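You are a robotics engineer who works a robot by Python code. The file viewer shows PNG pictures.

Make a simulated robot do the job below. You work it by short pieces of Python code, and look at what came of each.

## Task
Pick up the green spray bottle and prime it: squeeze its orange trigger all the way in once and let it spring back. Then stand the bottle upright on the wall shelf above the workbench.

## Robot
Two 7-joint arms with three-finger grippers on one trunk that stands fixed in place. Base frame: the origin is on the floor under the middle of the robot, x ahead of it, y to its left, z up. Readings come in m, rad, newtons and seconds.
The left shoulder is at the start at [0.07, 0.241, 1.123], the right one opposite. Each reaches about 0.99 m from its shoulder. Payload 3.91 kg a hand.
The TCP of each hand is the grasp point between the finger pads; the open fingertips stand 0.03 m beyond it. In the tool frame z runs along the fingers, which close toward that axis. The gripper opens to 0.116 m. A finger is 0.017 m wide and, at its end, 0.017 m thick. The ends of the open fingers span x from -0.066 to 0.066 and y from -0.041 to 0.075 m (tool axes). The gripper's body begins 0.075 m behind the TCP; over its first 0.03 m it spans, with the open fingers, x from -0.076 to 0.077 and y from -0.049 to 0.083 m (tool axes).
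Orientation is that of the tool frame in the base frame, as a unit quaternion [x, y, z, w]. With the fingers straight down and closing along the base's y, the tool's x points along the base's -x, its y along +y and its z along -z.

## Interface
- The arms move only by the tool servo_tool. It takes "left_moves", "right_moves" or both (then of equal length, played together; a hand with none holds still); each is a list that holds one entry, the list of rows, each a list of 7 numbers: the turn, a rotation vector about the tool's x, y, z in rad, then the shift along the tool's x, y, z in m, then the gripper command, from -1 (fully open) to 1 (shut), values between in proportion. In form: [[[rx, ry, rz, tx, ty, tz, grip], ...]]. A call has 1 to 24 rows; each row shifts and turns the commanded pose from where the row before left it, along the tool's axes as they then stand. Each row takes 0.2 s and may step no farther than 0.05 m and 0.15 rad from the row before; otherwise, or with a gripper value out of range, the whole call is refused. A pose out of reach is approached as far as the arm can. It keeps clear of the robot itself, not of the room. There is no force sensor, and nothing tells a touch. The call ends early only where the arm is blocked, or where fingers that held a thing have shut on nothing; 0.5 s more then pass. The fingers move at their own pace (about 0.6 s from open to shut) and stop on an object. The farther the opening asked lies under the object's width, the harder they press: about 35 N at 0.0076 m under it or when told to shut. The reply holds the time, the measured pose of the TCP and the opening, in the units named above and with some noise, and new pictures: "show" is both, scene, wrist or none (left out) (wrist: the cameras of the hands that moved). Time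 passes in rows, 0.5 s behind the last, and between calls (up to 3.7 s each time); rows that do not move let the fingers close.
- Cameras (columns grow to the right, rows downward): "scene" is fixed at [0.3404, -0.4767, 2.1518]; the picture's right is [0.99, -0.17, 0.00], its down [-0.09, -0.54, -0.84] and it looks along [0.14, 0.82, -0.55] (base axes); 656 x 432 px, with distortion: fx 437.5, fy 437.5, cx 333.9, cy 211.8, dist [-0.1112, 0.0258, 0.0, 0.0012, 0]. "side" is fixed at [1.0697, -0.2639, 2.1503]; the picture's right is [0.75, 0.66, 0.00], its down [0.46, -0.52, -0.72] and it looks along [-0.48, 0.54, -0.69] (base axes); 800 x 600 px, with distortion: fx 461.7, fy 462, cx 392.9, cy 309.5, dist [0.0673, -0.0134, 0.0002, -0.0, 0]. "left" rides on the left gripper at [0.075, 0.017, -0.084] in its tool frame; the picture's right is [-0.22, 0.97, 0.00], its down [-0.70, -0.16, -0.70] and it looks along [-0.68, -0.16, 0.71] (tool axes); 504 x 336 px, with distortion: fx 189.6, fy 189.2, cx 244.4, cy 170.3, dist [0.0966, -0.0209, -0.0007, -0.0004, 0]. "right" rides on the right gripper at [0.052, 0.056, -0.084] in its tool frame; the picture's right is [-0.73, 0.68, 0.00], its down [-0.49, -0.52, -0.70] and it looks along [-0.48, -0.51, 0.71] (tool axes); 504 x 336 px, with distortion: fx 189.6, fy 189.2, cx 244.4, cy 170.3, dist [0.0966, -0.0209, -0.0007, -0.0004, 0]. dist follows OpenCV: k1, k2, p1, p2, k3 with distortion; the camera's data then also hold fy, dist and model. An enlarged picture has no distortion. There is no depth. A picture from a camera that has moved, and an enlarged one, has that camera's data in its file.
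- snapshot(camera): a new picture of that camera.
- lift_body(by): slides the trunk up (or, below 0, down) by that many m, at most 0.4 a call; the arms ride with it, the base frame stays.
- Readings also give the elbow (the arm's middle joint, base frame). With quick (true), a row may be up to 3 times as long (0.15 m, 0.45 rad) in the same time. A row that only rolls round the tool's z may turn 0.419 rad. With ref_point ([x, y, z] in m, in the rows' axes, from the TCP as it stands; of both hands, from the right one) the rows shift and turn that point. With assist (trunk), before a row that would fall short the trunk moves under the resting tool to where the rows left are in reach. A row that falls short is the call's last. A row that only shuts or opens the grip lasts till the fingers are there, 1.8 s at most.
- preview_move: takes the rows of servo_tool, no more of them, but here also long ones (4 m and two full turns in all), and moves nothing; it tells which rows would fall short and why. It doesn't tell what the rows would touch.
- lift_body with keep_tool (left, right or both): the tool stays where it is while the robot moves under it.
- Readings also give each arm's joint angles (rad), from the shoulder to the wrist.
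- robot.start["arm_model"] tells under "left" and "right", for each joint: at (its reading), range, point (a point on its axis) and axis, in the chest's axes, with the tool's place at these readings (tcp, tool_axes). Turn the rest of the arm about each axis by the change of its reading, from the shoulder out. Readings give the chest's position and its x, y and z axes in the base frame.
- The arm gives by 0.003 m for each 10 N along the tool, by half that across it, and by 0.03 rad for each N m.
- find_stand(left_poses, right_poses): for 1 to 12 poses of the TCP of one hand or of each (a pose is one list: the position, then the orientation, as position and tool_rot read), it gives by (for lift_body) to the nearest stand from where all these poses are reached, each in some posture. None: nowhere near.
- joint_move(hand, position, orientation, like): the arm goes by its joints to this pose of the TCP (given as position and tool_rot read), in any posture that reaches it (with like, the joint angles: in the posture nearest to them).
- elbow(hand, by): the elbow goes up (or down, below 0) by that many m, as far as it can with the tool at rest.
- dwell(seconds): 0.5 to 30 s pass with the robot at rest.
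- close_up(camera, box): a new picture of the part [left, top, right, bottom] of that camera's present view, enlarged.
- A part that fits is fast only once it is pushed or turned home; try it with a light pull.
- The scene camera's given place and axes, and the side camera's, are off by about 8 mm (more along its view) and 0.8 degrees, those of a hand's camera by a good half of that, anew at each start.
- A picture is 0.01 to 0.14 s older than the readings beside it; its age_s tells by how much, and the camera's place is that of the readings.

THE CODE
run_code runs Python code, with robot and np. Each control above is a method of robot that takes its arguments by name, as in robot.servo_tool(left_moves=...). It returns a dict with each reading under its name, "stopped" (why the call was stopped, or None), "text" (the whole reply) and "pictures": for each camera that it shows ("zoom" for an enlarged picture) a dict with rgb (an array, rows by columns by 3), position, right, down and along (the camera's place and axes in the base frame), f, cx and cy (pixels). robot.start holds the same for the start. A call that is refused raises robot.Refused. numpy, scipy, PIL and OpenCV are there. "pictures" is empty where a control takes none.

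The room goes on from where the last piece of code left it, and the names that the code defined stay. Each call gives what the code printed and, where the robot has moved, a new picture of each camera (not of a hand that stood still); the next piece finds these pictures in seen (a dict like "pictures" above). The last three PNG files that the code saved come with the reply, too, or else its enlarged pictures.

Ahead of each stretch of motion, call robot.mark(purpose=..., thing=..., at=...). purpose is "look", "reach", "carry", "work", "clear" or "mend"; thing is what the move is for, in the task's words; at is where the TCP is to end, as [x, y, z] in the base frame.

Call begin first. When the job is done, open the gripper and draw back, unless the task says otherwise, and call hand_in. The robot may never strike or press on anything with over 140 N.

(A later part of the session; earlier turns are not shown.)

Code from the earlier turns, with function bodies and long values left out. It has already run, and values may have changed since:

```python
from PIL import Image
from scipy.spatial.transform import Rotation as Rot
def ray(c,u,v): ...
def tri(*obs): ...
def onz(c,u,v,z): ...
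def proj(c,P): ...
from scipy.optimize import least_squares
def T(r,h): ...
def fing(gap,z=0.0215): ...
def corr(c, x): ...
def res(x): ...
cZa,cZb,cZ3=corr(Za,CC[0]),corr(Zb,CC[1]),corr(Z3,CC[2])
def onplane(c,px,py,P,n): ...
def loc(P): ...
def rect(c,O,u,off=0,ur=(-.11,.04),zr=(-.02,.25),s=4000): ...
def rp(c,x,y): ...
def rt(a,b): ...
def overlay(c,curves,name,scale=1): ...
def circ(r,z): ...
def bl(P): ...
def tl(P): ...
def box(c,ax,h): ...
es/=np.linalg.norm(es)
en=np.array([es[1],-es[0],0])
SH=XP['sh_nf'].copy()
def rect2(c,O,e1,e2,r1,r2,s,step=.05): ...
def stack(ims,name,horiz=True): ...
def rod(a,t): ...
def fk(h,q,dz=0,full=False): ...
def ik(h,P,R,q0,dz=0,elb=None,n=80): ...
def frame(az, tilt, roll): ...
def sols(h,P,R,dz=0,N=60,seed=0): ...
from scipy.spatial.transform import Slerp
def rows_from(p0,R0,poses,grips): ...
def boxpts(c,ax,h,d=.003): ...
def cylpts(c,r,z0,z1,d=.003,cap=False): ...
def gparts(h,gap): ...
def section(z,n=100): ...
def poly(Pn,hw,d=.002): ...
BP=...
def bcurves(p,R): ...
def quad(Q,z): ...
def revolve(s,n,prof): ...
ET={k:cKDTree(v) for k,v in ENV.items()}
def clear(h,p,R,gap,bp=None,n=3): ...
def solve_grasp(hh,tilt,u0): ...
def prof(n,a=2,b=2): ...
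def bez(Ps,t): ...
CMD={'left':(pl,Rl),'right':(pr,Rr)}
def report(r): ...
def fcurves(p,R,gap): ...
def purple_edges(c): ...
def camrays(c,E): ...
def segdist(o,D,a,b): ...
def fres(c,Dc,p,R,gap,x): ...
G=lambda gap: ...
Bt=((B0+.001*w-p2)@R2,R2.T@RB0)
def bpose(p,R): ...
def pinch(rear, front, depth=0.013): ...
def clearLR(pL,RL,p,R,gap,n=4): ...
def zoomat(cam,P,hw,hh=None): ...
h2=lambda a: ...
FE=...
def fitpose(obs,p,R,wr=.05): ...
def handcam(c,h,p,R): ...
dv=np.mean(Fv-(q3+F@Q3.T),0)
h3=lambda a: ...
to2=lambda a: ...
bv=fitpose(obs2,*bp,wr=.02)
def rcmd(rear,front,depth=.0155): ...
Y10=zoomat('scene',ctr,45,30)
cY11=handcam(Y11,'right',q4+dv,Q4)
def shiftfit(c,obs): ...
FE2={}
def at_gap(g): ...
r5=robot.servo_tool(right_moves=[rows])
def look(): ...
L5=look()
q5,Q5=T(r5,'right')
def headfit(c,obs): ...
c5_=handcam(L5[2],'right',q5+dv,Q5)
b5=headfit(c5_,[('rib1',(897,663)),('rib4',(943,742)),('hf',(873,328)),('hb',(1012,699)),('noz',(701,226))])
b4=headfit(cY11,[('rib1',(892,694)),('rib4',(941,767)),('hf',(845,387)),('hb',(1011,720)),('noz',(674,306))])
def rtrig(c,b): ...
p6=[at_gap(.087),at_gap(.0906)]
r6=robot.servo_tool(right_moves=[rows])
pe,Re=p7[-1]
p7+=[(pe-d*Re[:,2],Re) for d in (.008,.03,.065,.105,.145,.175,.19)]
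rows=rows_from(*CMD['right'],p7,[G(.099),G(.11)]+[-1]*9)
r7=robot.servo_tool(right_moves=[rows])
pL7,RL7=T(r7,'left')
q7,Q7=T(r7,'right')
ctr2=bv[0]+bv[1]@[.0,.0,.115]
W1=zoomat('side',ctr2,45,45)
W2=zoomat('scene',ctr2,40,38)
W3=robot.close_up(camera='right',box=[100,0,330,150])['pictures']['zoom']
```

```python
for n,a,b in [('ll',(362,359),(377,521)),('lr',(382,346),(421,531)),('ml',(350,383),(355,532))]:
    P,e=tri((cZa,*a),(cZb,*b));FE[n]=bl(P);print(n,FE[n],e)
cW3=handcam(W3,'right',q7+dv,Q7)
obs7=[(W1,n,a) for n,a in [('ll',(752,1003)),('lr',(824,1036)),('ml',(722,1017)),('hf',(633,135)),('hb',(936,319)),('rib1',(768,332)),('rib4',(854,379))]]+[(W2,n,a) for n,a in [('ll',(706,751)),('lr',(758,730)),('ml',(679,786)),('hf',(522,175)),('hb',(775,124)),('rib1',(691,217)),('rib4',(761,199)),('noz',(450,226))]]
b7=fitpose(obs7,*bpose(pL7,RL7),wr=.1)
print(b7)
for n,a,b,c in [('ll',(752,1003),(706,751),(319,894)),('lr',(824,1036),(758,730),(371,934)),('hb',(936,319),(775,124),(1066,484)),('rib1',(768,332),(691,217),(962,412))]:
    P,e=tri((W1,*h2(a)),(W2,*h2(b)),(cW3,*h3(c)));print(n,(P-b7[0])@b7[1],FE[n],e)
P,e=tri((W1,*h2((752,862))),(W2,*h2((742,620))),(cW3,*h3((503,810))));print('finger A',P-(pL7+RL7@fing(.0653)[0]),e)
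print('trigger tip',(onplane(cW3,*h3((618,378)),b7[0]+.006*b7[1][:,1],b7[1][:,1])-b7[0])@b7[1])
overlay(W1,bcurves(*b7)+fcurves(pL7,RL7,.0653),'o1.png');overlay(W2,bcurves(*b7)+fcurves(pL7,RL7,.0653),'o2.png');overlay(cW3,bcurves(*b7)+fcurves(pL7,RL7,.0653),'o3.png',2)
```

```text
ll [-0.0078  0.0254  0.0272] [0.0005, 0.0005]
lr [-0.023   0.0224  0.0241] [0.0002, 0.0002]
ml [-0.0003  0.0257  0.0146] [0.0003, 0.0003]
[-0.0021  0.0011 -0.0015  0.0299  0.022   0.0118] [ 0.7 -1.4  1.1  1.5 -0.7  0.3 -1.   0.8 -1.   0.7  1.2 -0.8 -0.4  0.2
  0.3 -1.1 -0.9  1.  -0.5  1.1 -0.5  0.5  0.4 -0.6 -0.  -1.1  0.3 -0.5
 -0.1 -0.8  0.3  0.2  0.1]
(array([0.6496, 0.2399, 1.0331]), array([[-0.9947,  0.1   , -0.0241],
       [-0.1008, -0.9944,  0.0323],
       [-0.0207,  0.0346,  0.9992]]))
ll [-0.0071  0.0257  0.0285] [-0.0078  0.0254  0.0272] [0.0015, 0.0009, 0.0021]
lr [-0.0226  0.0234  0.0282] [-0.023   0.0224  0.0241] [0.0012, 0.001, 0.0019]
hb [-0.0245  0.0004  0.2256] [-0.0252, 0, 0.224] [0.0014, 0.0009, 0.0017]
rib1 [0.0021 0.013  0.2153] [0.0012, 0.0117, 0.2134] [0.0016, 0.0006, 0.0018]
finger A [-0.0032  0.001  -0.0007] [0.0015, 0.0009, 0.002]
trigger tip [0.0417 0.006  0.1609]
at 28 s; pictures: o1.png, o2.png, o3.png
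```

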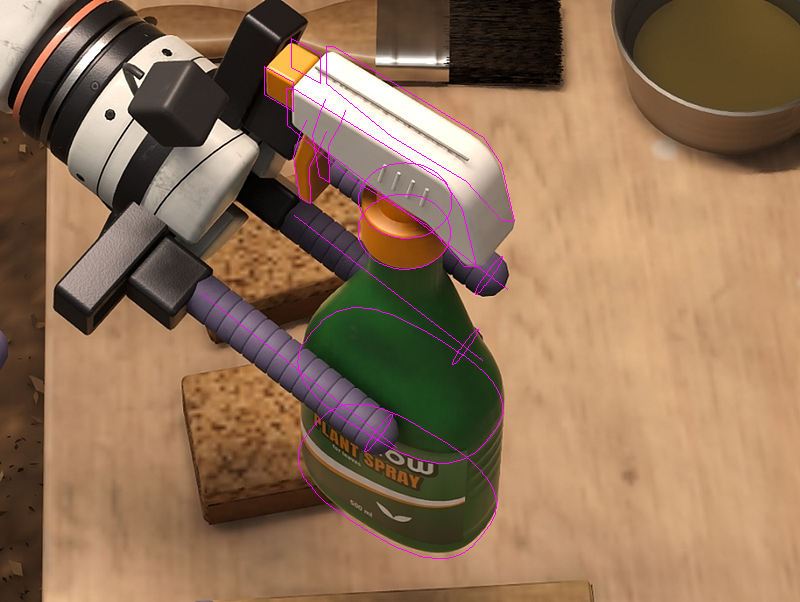

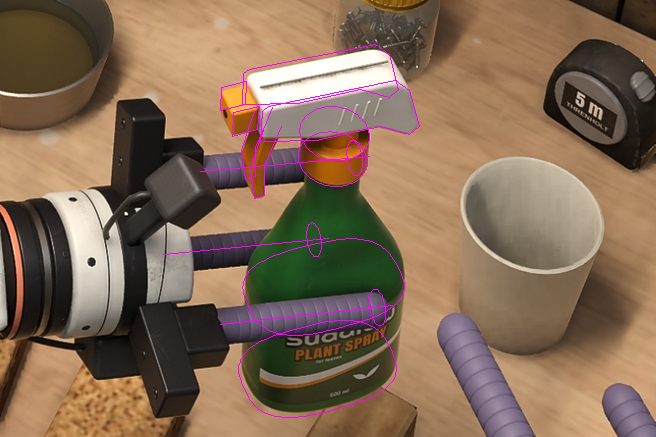

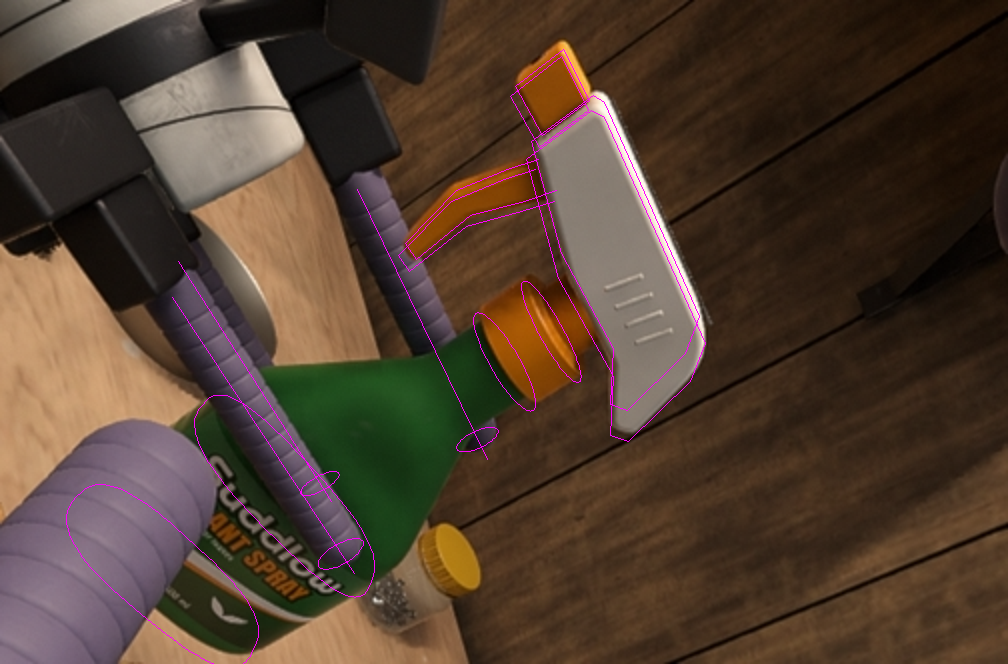

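```python
base7=b7[0]+b7[1]@[0,0,.003]-np.array([-.0015,.0005,0])
Bt2=((base7-pL7)@RL7,RL7.T@b7[1]);print(Bt2[0],Bt[0])
RBp=np.stack([-en,np.cross([0,0,1],-en),[0,0,1]],1)
Bp=SH+.207*es+.064*en
Rp=RBp@Bt2[1].T;Pp=Bp-Rp@Bt2[0];print(Bp,Pp)
Pab=Pp+[0,0,.03]-.01*en
cp,cR=CMD['left']
Cs=[cp,[.63,.31,1.42],Pab-.2*en+[0,0,.075],Pab]
tt=np.linspace(0,1,400);PP=np.array([bez(Cs,t) for t in tt]);ss=np.r_[0,np.cumsum(np.linalg.norm(np.diff(PP,axis=0),axis=1))];print(ss[-1])
sl=Slerp([0,1],Rot.from_matrix([cR,Rp]))
p8=[(bez(Cs,np.interp(a*ss[-1],ss,tt)),sl(min(1,a/.92)).as_matrix()) for a in prof(24,3,6)]
BALL=np.vstack([BP['body'][::5],BP['head'][::5]])-[0,0,.003]
def bclear(p,R):
    W=p+R@Bt2[0]+BALL@(R@Bt2[1]).T
    return sorted((round(float(t.query(W,distance_upper_bound=.2)[0].min()),3),e) for e,t in ET.items())[:3]
q=np.array(r7['left_joint angles'])
for p,R in p8+[(Pp,Rp)]:
    q,e,el=ik('left',p,R,q);print(p.round(3),q.round(2),round(e,3),el.round(2),bclear(p,R),clear('left',p,R,.066,None,1))
print(clear('left',Pp,Rp,.10,None,5))
rows8=rows_from(cp,cR,p8,[1]*24);print(np.linalg.norm(np.array(rows8)[:,3:6],axis=1).max())
print(robot.preview_move(left_moves=[rows8])['text'])
al=p8[1::2]+[(Pp,Rp),(Pp-.15*en+[0,0,.02],Rp)]
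print(robot.preview_move(left_moves=[rows_from(cp,cR,al,[1]*len(al))])['text'])
```

```text
[-0.0896  0.0204  0.0271] [-0.0919  0.0189  0.0239]
[0.6448 0.6567 1.5288] [0.6341 0.6572 1.624 ]
0.7431979401874026
[0.64  0.252 1.139] [ 2.63  0.94  0.59  2.35 -2.36 -1.29 -0.99] 0.0 [0.21 0.53 1.31] [(0.122, 'wood'), (0.144, 'sand'), (0.164, 'bench')] [(inf, 'box', 'bench')]
[0.639 0.256 1.158] [ 2.68  0.94  0.6   2.34 -2.3  -1.29 -1.02] 0.0 [0.2  0.53 1.32] [(0.141, 'wood'), (0.161, 'sand'), (0.183, 'bench')] [(inf, 'box', 'bench')]
[0.637 0.263 1.186] [ 2.74  0.94  0.6   2.32 -2.2  -1.29 -1.08] 0.0 [0.19 0.53 1.33] [(0.168, 'wood'), (0.186, 'sand'), (inf, 'bench')] [(inf, 'box', 'bench')]
[0.633 0.273 1.222] [ 2.82  0.93  0.61  2.29 -2.08 -1.3  -1.15] 0.0 [0.17 0.53 1.34] [(inf, 'bench'), (inf, 'funnel'), (inf, 'mask')] [(inf, 'box', 'bench')]
[0.628 0.285 1.258] [ 2.89  0.92  0.62  2.25 -1.97 -1.31 -1.22] 0.0 [0.15 0.53 1.35] [(inf, 'bench'), (inf, 'funnel'), (inf, 'mask')] [(inf, 'box', 'bench')]
[0.623 0.298 1.294] [ 2.96  0.92  0.63  2.21 -1.86 -1.32 -1.29] 0.0 [0.14 0.52 1.36] [(0.2, 'shelf'), (inf, 'bench'), (inf, 'funnel')] [(inf, 'box', 'bench')]
[0.617 0.311 1.329] [ 2.97  0.94  0.7   2.15 -1.77 -1.39 -1.37] 0.0 [0.14 0.53 1.35] [(0.177, 'shelf'), (inf, 'bench'), (inf, 'funnel')] [(inf, 'box', 'bench')]
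[0.61  0.326 1.363] [ 2.97  0.95  0.77  2.09 -1.68 -1.46 -1.44] 0.0 [0.13 0.53 1.35] [(0.16, 'shelf'), (inf, 'bench'), (inf, 'funnel')] [(inf, 'box', 'bench')]
[0.604 0.342 1.397] [ 2.97  0.96  0.83  2.03 -1.61 -1.52 -1.5 ] 0.0 [0.13 0.53 1.35] [(0.145, 'shelf'), (inf, 'bench'), (inf, 'funnel')] [(inf, 'box', 'bench')]
[0.597 0.359 1.431] [ 2.97  0.96  0.88  1.95 -1.55 -1.58 -1.56] 0.0 [0.13 0.53 1.35] [(0.137, 'shelf'), (inf, 'bench'), (inf, 'funnel')] [(0.1454, 'fB', 'shelf')]
[0.59  0.377 1.463] [ 2.97  0.95  0.92  1.87 -1.5  -1.63 -1.61] 0.0 [0.13 0.53 1.35] [(0.13, 'shelf'), (inf, 'bench'), (inf, 'funnel')] [(0.1318, 'fB', 'shelf')]
[0.583 0.397 1.495] [ 2.97  0.93  0.96  1.79 -1.47 -1.68 -1.66] 0.0 [0.13 0.52 1.36] [(0.121, 'shelf'), (0.196, 'funnel'), (inf, 'bench')] [(0.1225, 'fB', 'shelf')]
[0.577 0.418 1.527] [ 2.97  0.91  0.98  1.69 -1.44 -1.71 -1.72] 0.0 [0.13 0.52 1.37] [(0.107, 'shelf'), (0.176, 'funnel'), (inf, 'bench')] [(0.116, 'fB', 'shelf')]
[0.572 0.441 1.557] [ 2.97  0.88  1.    1.59 -1.42 -1.73 -1.78] 0.0 [0.13 0.51 1.37] [(0.094, 'shelf'), (0.159, 'funnel'), (inf, 'bench')] [(0.1127, 'fC', 'shelf')]
[0.568 0.465 1.585] [ 2.96  0.85  1.01  1.48 -1.42 -1.74 -1.85] 0.0 [0.13 0.5  1.38] [(0.079, 'shelf'), (0.143, 'funnel'), (inf, 'bench')] [(0.1008, 'fC', 'shelf')]
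[0.565 0.492 1.612] [ 2.95  0.82  1.02  1.35 -1.42 -1.73 -1.93] 0.0 [0.14 0.49 1.39] [(0.061, 'shelf'), (0.125, 'funnel'), (0.179, 'mask')] [(0.0935, 'fC', 'shelf')]
[0.566 0.522 1.636] [ 2.93  0.78  1.03  1.22 -1.44 -1.71 -2.02] 0.0 [0.15 0.48 1.4 ] [(0.04, 'shelf'), (0.107, 'funnel'), (0.148, 'mask')] [(0.0906, 'fC', 'shelf')]
[0.572 0.555 1.654] [ 2.89  0.74  1.03  1.06 -1.47 -1.67 -2.11] 0.0 [0.16 0.47 1.4 ] [(0.029, 'shelf'), (0.088, 'funnel'), (0.116, 'mask')] [(0.0904, 'fC', 'shelf')]
[0.582 0.585 1.663] [ 2.84  0.7   1.04  0.92 -1.49 -1.62 -2.2 ] 0.0 [0.17 0.46 1.41] [(0.036, 'shelf'), (0.072, 'funnel'), (0.087, 'mask')] [(0.091, 'fC', 'shelf')]
[0.594 0.609 1.665] [ 2.8   0.67  1.04  0.81 -1.52 -1.56 -2.27] 0.0 [0.19 0.45 1.41] [(0.038, 'shelf'), (0.058, 'funnel'), (0.062, 'mask')] [(0.0911, 'fC', 'mask')]
[0.606 0.627 1.663] [ 2.76  0.65  1.05  0.72 -1.53 -1.5  -2.33] 0.0 [0.2  0.44 1.41] [(0.036, 'shelf'), (0.045, 'mask'), (0.046, 'funnel')] [(0.0744, 'fC', 'mask')]
[0.616 0.639 1.659] [ 2.73  0.63  1.05  0.65 -1.53 -1.46 -2.38] 0.0 [0.21 0.44 1.41] [(0.032, 'shelf'), (0.035, 'mask'), (0.037, 'funnel')] [(0.0619, 'fC', 'mask')]
[0.623 0.646 1.656] [ 2.7   0.62  1.05  0.61 -1.53 -1.43 -2.41] 0.0 [0.22 0.43 1.41] [(0.028, 'mask'), (0.029, 'shelf'), (0.031, 'funnel')] [(0.0537, 'fC', 'mask')]
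[0.627 0.65  1.654] [ 2.69  0.62  1.05  0.59 -1.53 -1.42 -2.42] 0.0 [0.22 0.43 1.4 ] [(0.025, 'mask'), (0.027, 'shelf'), (0.028, 'funnel')] [(0.0497, 'fC', 'mask')]
[0.634 0.657 1.624] [ 2.72  0.71  1.02  0.76 -1.58 -1.41 -2.33] 0.0 [0.21 0.46 1.39] [(0.001, 'shelf'), (0.015, 'funnel'), (0.018, 'mask')] [(0.0248, 'fC', 'mask')]
[(0.0139, 'fC', 'mask'), (0.0357, 'fA', 'funnel'), (0.0371, 'fC', 'shelf'), (0.0492, 'rC', 'shelf'), (0.0722, 'box', 'shelf')]
0.038111107398006425
every row is in reach
every row is in reach
at 28 s; pictures: scene, side
```

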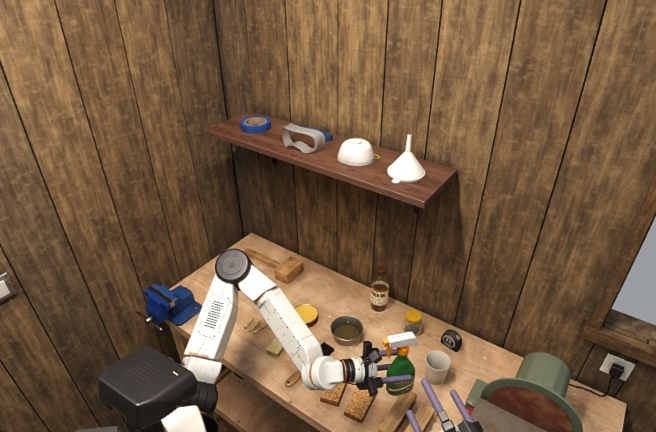

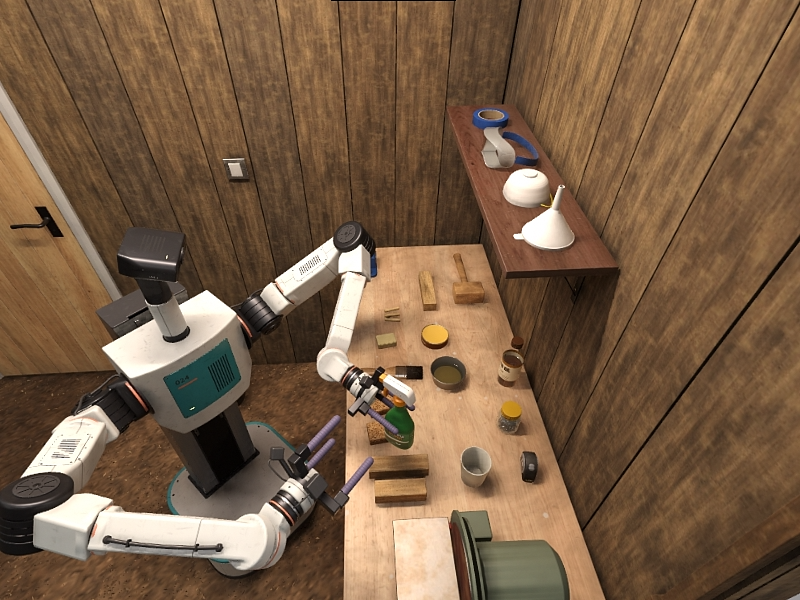

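```python
Bp=SH+.208*es+.061*en;Pp=Bp-Rp@Bt2[0]
Pab=Pp+[0,0,.03]-.008*en
Cs=[cp,[.62,.31,1.45],Pab-.21*en+[0,0,.095],Pab]
PP=np.array([bez(Cs,t) for t in tt]);ss=np.r_[0,np.cumsum(np.linalg.norm(np.diff(PP,axis=0),axis=1))]
p8=[(bez(Cs,np.interp(a*ss[-1],ss,tt)),sl(min(1,a/.92)).as_matrix()) for a in prof(24,3,6)]
print([bclear(*a)[0] for a in p8[12:]])
rows8=rows_from(cp,cR,p8,[1]*24)
tx=robot.preview_move(left_moves=[rows8])['text'];print(tx)
assert 'every row' in tx
robot.mark(purpose='carry',thing='green spray bottle',at=Pp.tolist())
r8=robot.servo_tool(left_moves=[rows8]);CMD['left']=p8[-1];report(r8)
pL8,RL8=T(r8,'left')
ctr3=Bp+[0,0,.12]
V1=zoomat('side',ctr3,75,75);V2=zoomat('scene',ctr3,60,60)
V3=robot.close_up(camera='left',box=[60,20,500,330])['pictures']['zoom']
for c,n,k in ((V1,'o1.png',2),(V2,'o2.png',2),(V3,'o3.png',3)):
    im=Image.fromarray(c['rgb']);im.resize((im.size[0]*k,im.size[1]*k),Image.BICUBIC).save(n)
```

```text
[(0.115, 'shelf'), (0.103, 'shelf'), (0.087, 'shelf'), (0.069, 'shelf'), (0.05, 'shelf'), (0.042, 'shelf'), (0.045, 'shelf'), (0.043, 'shelf'), (0.039, 'shelf'), (0.033, 'shelf'), (0.028, 'mask'), (0.025, 'mask')]
every row is in reach
t: 34.2
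left_position: [0.6259, 0.6516, 1.6526]
left_tool_rot: [0.739, 0.246, 0.563, -0.276]
left_finger_gap: 0.0653
left_joint angles: [2.604, 0.651, 1.401, 0.6, -1.761, -1.527, -2.429]
left_elbow: [0.2372, 0.44, 1.3882]
right_position: [0.6538, 0.0407, 1.2571]
right_tool_rot: [-0.143, 0.699, 0.697, 0.074]
right_finger_gap: 0.1157
right_joint angles: [2.189, 0.541, 0.974, 1.421, 0.941, -1.161, -0.145]
right_elbow: [0.3508, -0.4108, 1.2989]
left joints allow a turn about the tool's z of: [0.524, -5.411]
trunk travel left (down, up): [-0.66, 0.18]
chest position: [0.0065, 0.0015, 1.1226]
chest axes: [[1.0, 0.0, -0.0045], [0.0, 1.0, -0.0016], [0.0045, 0.0016, 1.0]]
left err [ 0.0003  0.0015 -0.0014] [-0.0047  0.001  -0.0006]
right err [-0.0008  0.0005  0.0025] [ 0.0005  0.002  -0.0027]
at 34 s; pictures: scene, left, side, o1.png, o2.png, o3.png
```

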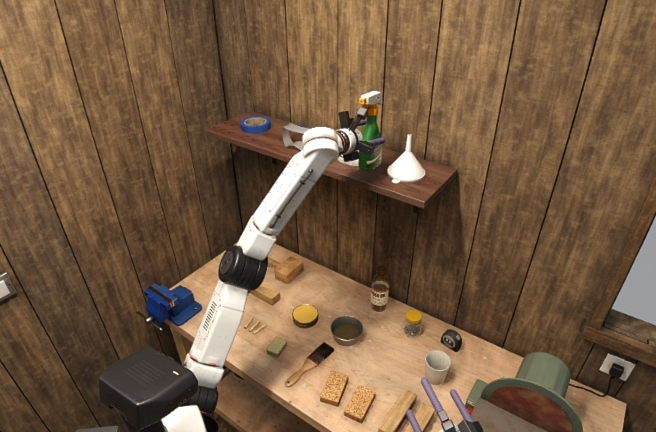

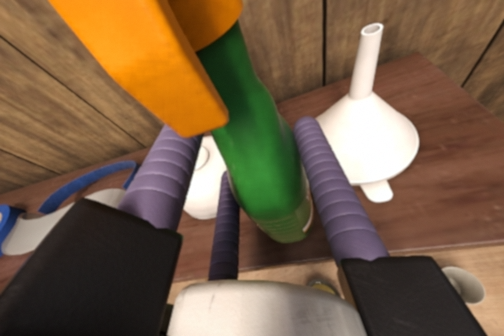

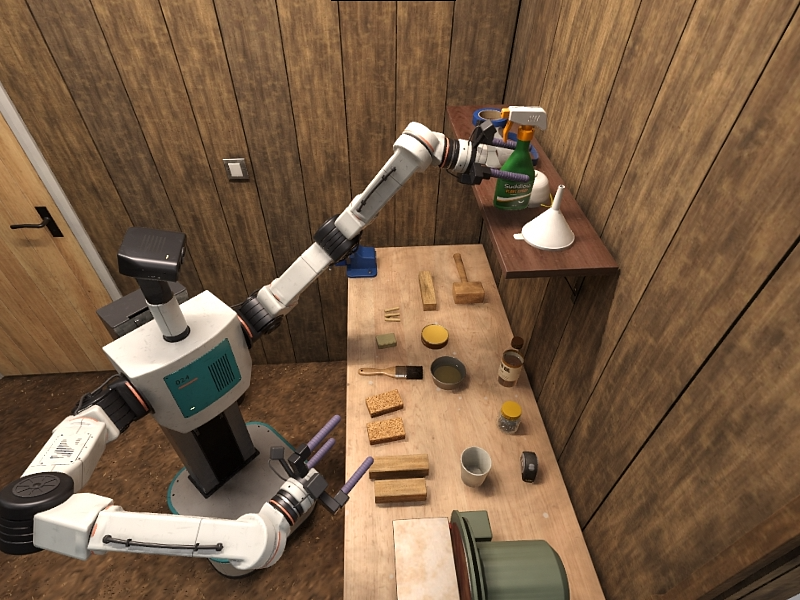

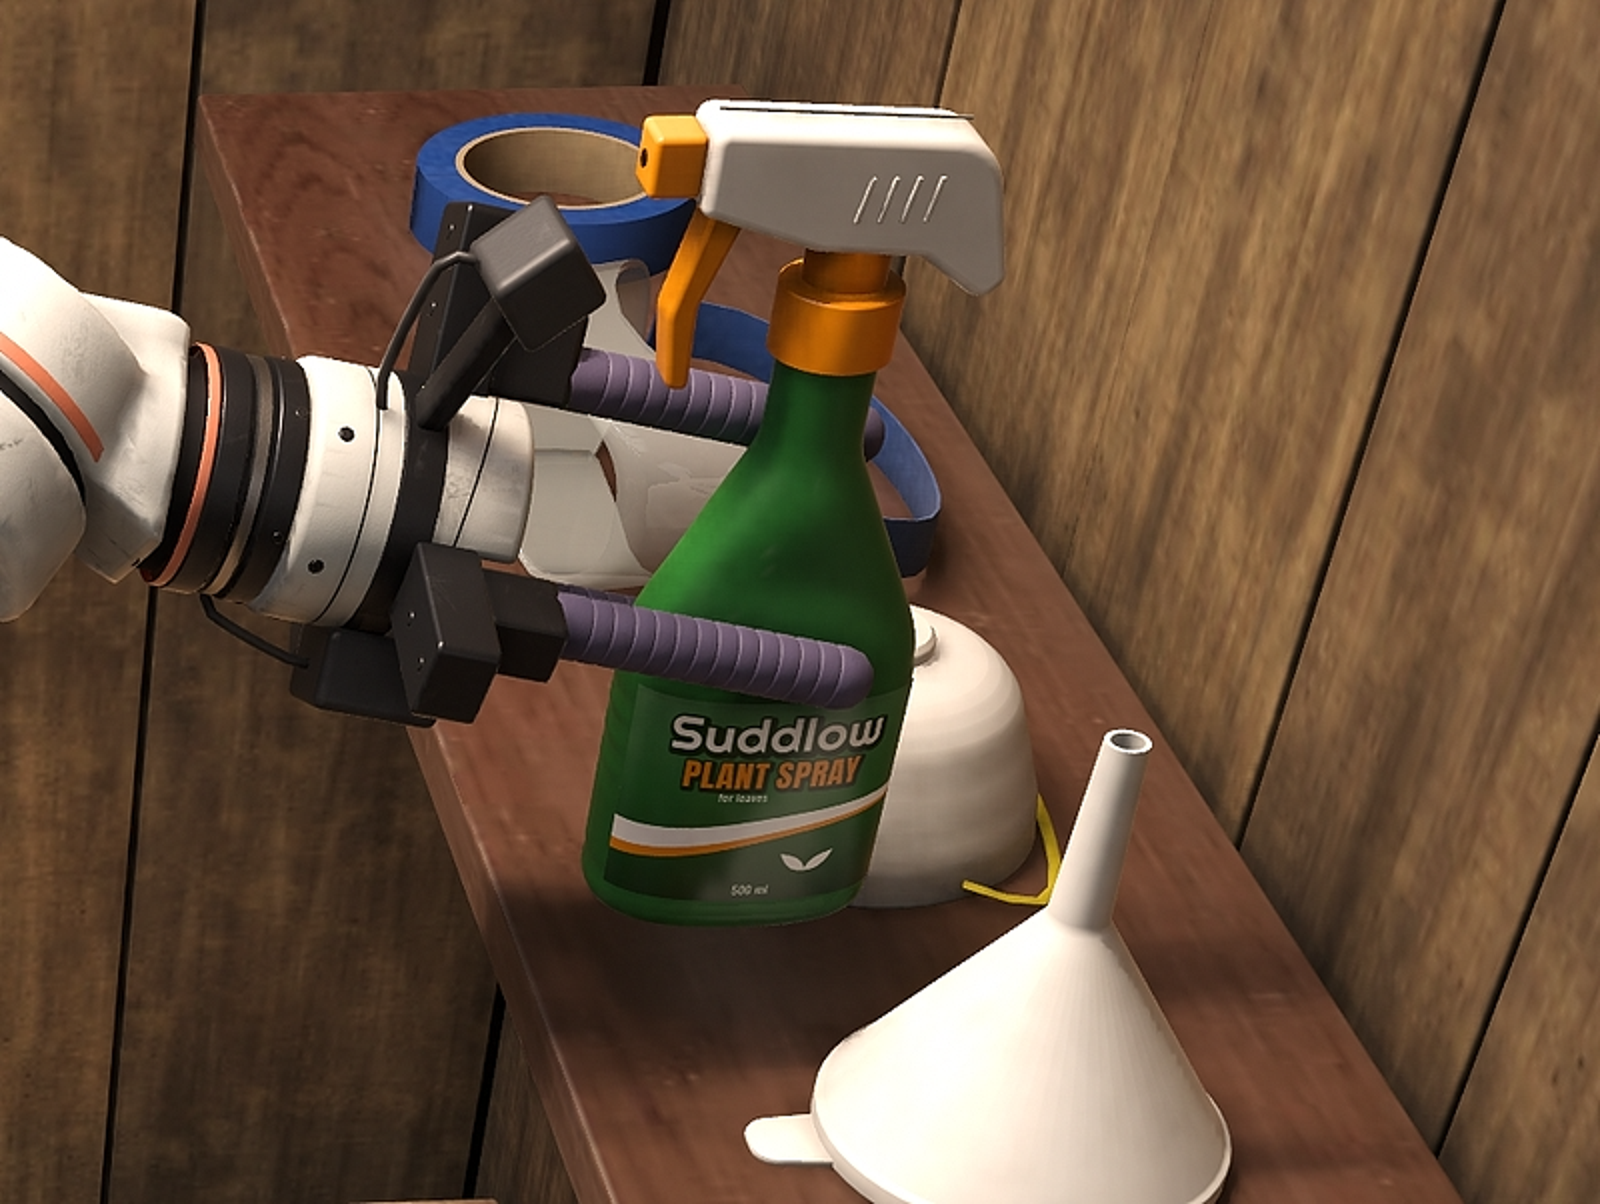

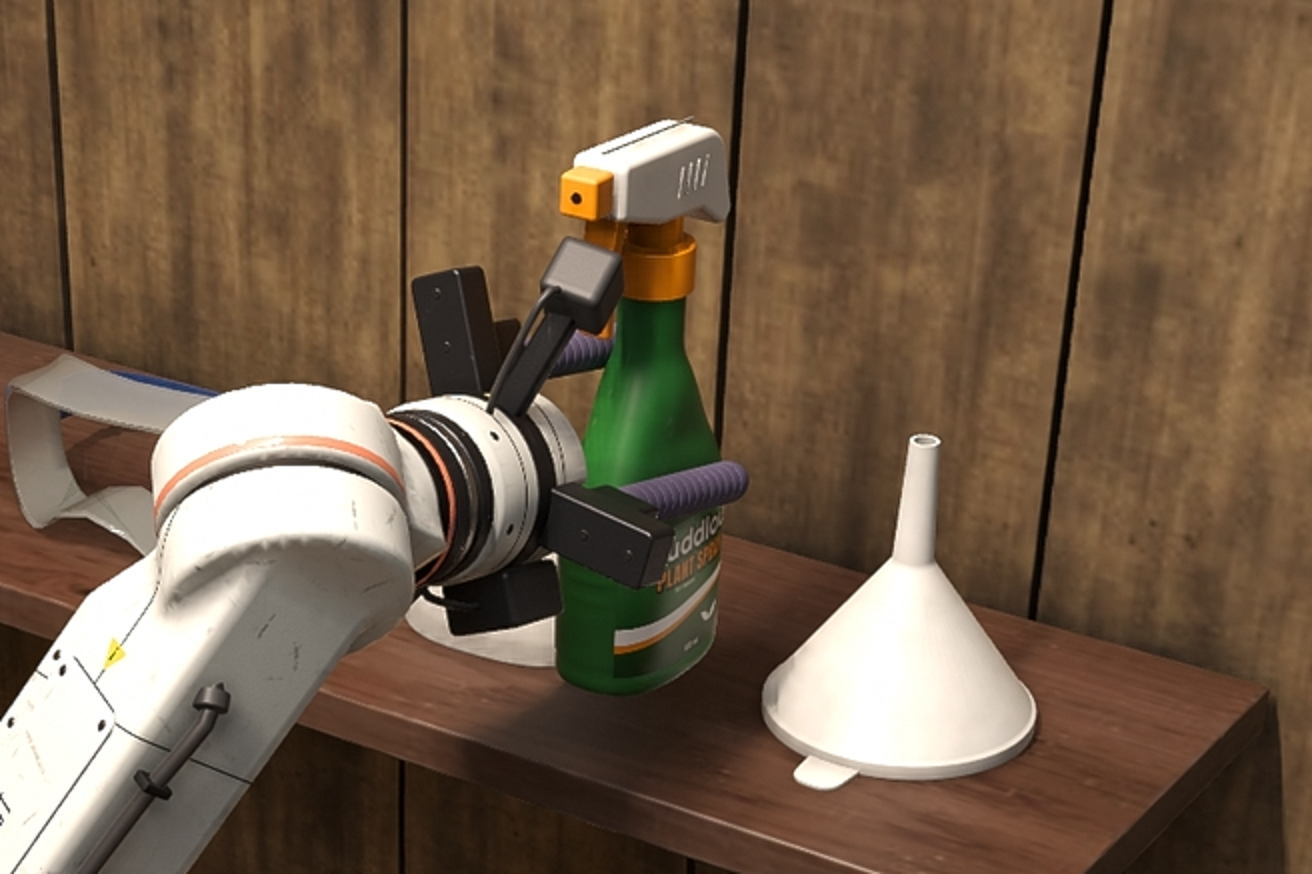

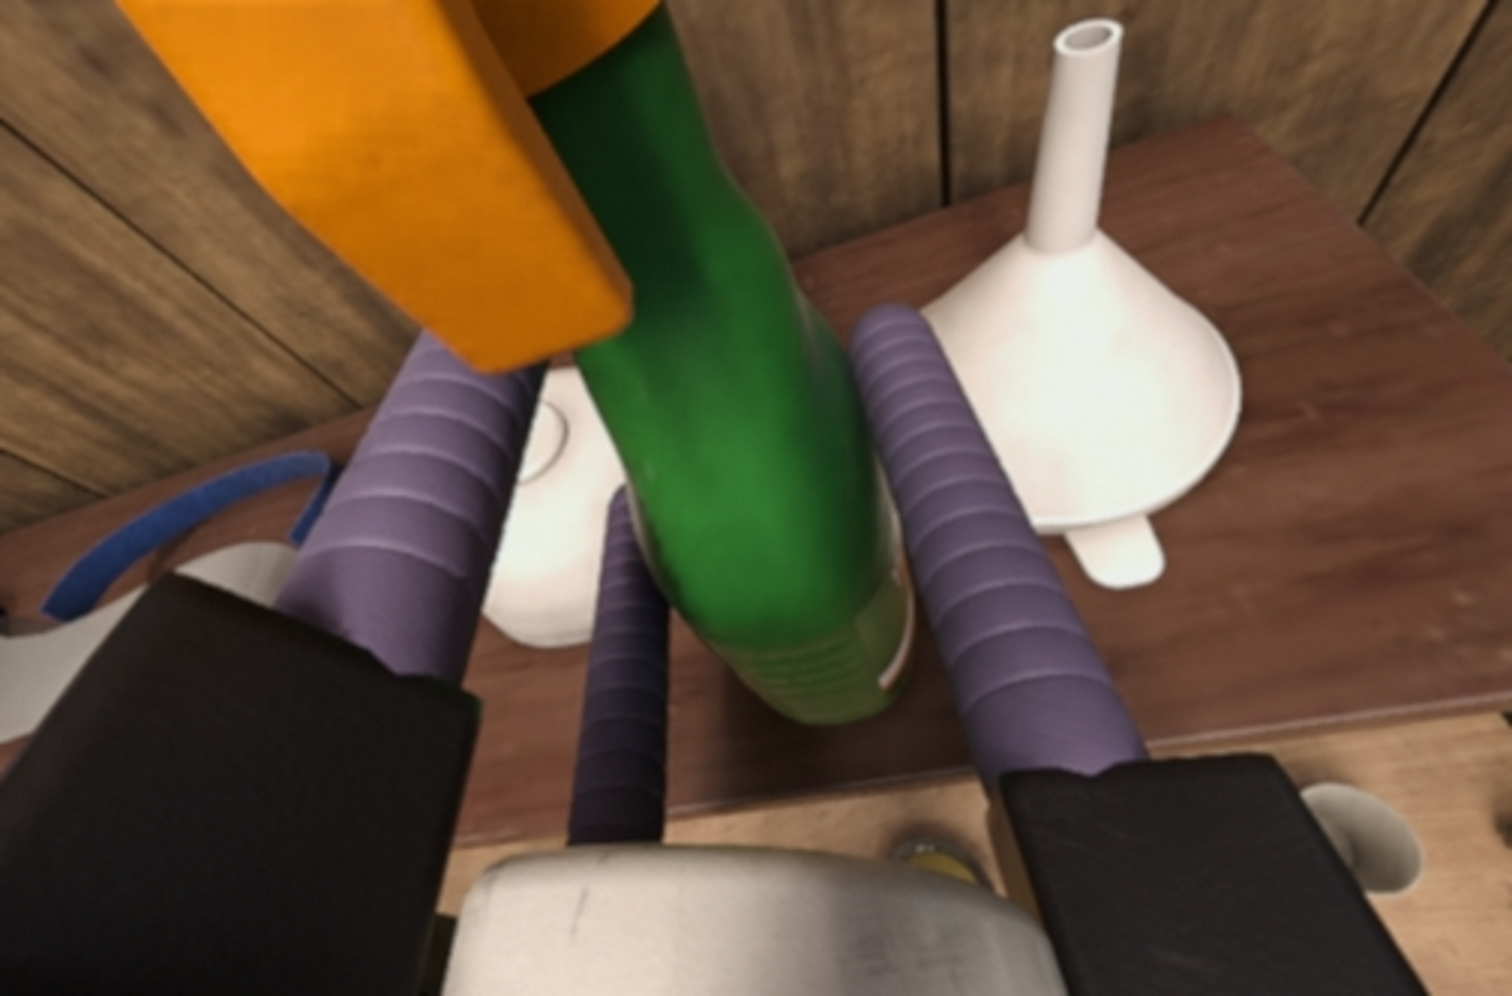

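```python
obs8=[(V1,n,a) for n,a in [('ll',(780,854)),('lr',(833,849)),('ml',(750,890)),('hf',(720,108)),('hb',(973,117)),('rib1',(873,178)),('rib4',(942,177)),('noz',(643,157))]]+[(V2,n,a) for n,a in [('ml',(691,644)),('hf',(603,153)),('hb',(692,118)),('noz',(576,198)),('ll',(701,613))]]
R8=RL8@Bt2[1];b8=fitpose(obs8,pL8+RL8@Bt2[0]-R8@[0,0,.003],R8,wr=.1)
sh=lambda P:np.array([(P-SH)@es,(P-SH)@en,P[2]-SH[2]])
print(sh(b8[0]+b8[1]@[0,0,.003]),b8[1])
for n,a,b in [('ml',(750,890),(691,644)),('hf',(720,108),(603,153)),('hb',(973,117),(692,118)),('noz',(643,157),(576,198)),('funnel',(1128,741),(924,440)),('tab',(746,1137),(810,785)),('stripe',(613,814),(615,631))]:
    P,e=tri((V1,*h2(a)),(V2,*h2(b)));print(n,sh(P),e)
cV3=handcam(V3,'left',pL8,RL8)
print('hand',sh(onz(cV3,*h3((1130,587)),SH[2]+.003)),sh(onz(cV3,*h3((1089,37)),1.6546)),sh(onz(cV3,*h3((800,792)),SH[2])))
foot=section(.01)*[1,1,0]
cvs=bcurves(*b8)[1:]+[b8[0]+(foot*[.93,.88,1]+[0,0,.003])@b8[1].T,Bp+foot@RBp.T]
overlay(V1,cvs,'o1.png',2);overlay(V2,cvs,'o2.png',2)
```

```text
[ 0.0014 -0.0014  0.0029 -0.0086  0.0101  0.0069] [ 1.6 -0.9 -1.1  2.6 -0.1  1.1 -0.6  1.4 -0.8 -0.4 -0.   0.8  0.8  0.
 -0.2 -0.6 -0.9 -0.1 -0.1 -0.1  0.1 -2.   0.2 -1.6 -0.9 -1.8 -0.1  0.1
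  0.1]
[0.21   0.0524 0.0315] [[-0.7027  0.7115 -0.    ]
 [-0.7115 -0.7026 -0.0085]
 [-0.0061 -0.0059  1.    ]]
ml [0.1833 0.0525 0.0438] [0.0004, 0.0004]
hf [0.2085 0.011  0.2555] [0.0004, 0.0004]
hb [0.2094 0.077  0.2515] [0.0006, 0.0006]
noz [ 0.2087 -0.0066  0.2434] [0.0004, 0.0004]
funnel [0.1203 0.1215 0.1248] [0.0004, 0.0004]
tab [0.1194 0.043  0.0028] [0.0008, 0.0008]
stripe [0.1959 0.0125 0.0623] [0.0002, 0.0002]
hand [0.1208 0.0455 0.003 ] [0.1194 0.1213 0.1258] [0.2291 0.0036 0.    ]
at 34 s; pictures: o1.png, o2.png
```

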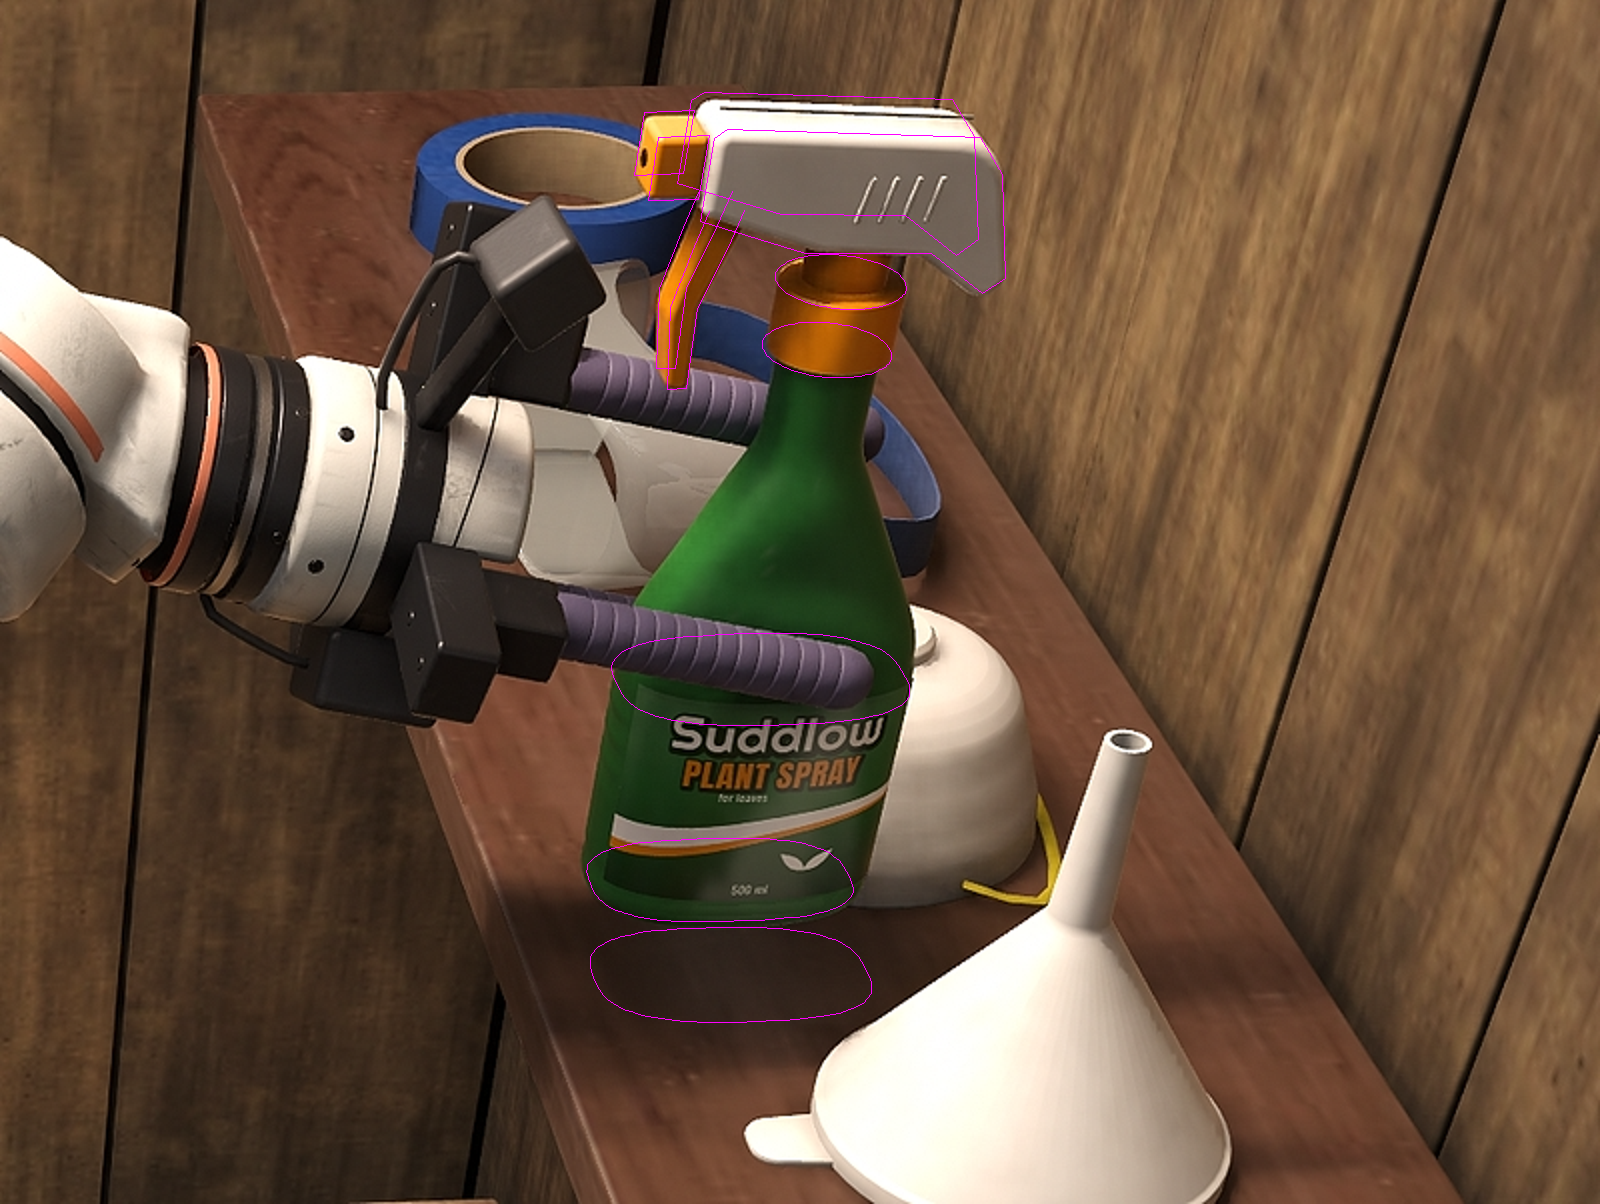

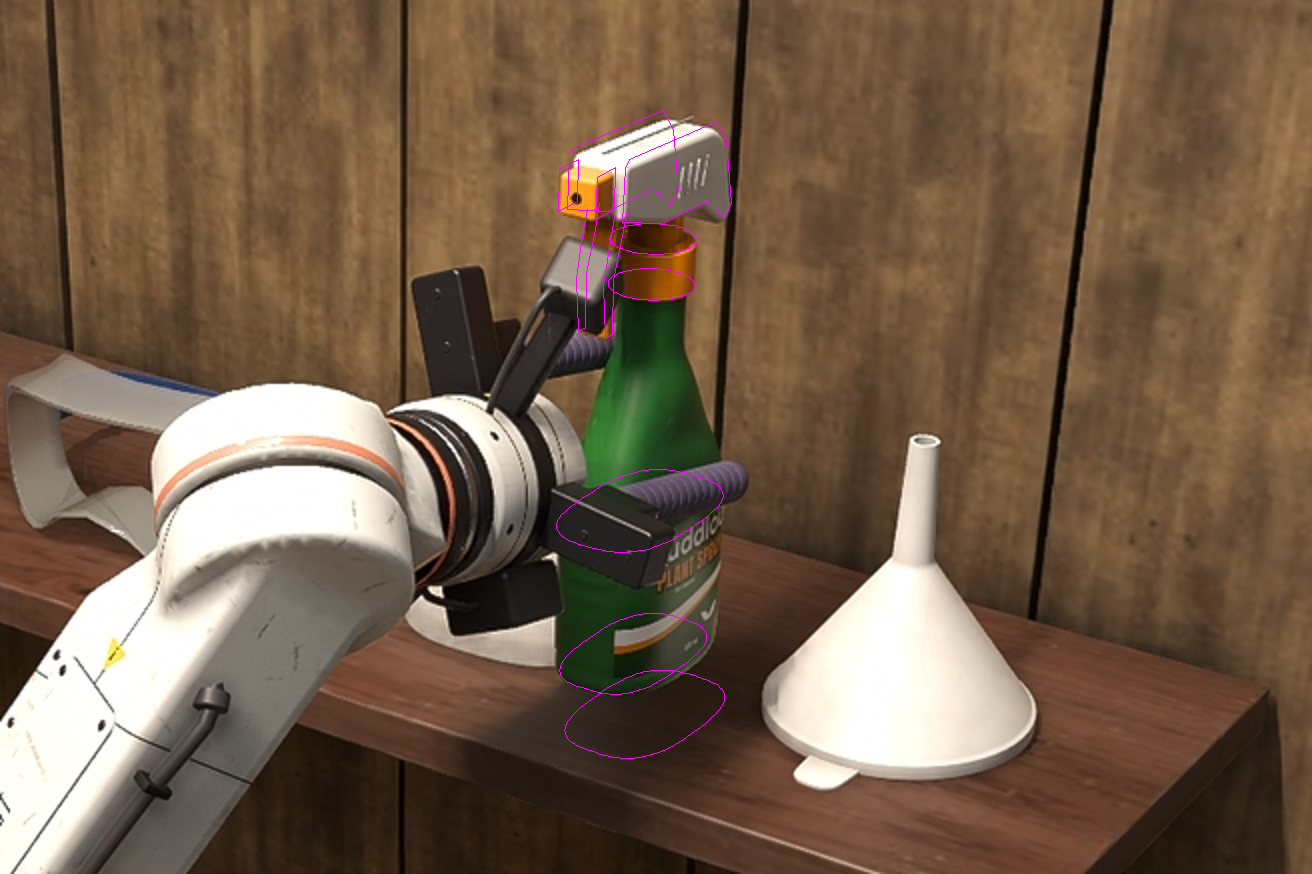

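```python
cp,cR=CMD['left']
Pdn=cp+.009*en-.001*es-[0,0,.0335]
p9=[(cp+(Pdn-cp)*np.array([a,a,b]),cR) for a,b in [(.4,.14),(.8,.4),(1,.66),(1,.84),(1,.94),(1,1)]]
robot.mark(purpose='carry',thing='green spray bottle',at=Pdn.tolist())
r9=robot.servo_tool(left_moves=[rows_from(cp,cR,p9,[1]*6)]);CMD['left']=p9[-1];report(r9)
pL9,RL9=T(r9,'left');print(pL9-pL8)
U1=zoomat('side',ctr3,75,75);U2=zoomat('scene',ctr3,60,60)
for c,n,k in ((U1,'o1.png',2),(U2,'o2.png',2)):
    im=Image.fromarray(c['rgb']);im.resize((im.size[0]*k,im.size[1]*k),Image.BICUBIC).save(n)
```

```text
t: 35.7
left_position: [0.6299, 0.6551, 1.6257]
left_tool_rot: [0.737, 0.245, 0.566, -0.277]
left_finger_gap: 0.0653
left_joint angles: [2.604, 0.763, 1.363, 0.791, -1.768, -1.541, -2.33]
left_elbow: [0.2223, 0.4744, 1.3691]
right_position: [0.6544, 0.0405, 1.2585]
right_tool_rot: [-0.143, 0.699, 0.697, 0.074]
right_finger_gap: 0.1157
right_joint angles: [2.187, 0.541, 0.974, 1.421, 0.941, -1.161, -0.145]
right_elbow: [0.352, -0.41, 1.2993]
left joints allow a turn about the tool's z of: [0.698, -5.411]
trunk travel left (down, up): [-0.66, 0.18]
chest position: [0.0051, 0.0015, 1.1234]
chest axes: [[1.0, 0.0, -0.0039], [0.0, 1.0, -0.0009], [0.0039, 0.0009, 1.0]]
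left err [-0.0028 -0.0007  0.0052] [ 0.0004 -0.0046 -0.0016]
right err [-0.0002  0.0003  0.0039] [ 0.0005  0.002  -0.0027]
[ 0.004   0.0035 -0.0269]
at 36 s; pictures: scene, left, side, o1.png, o2.png
```

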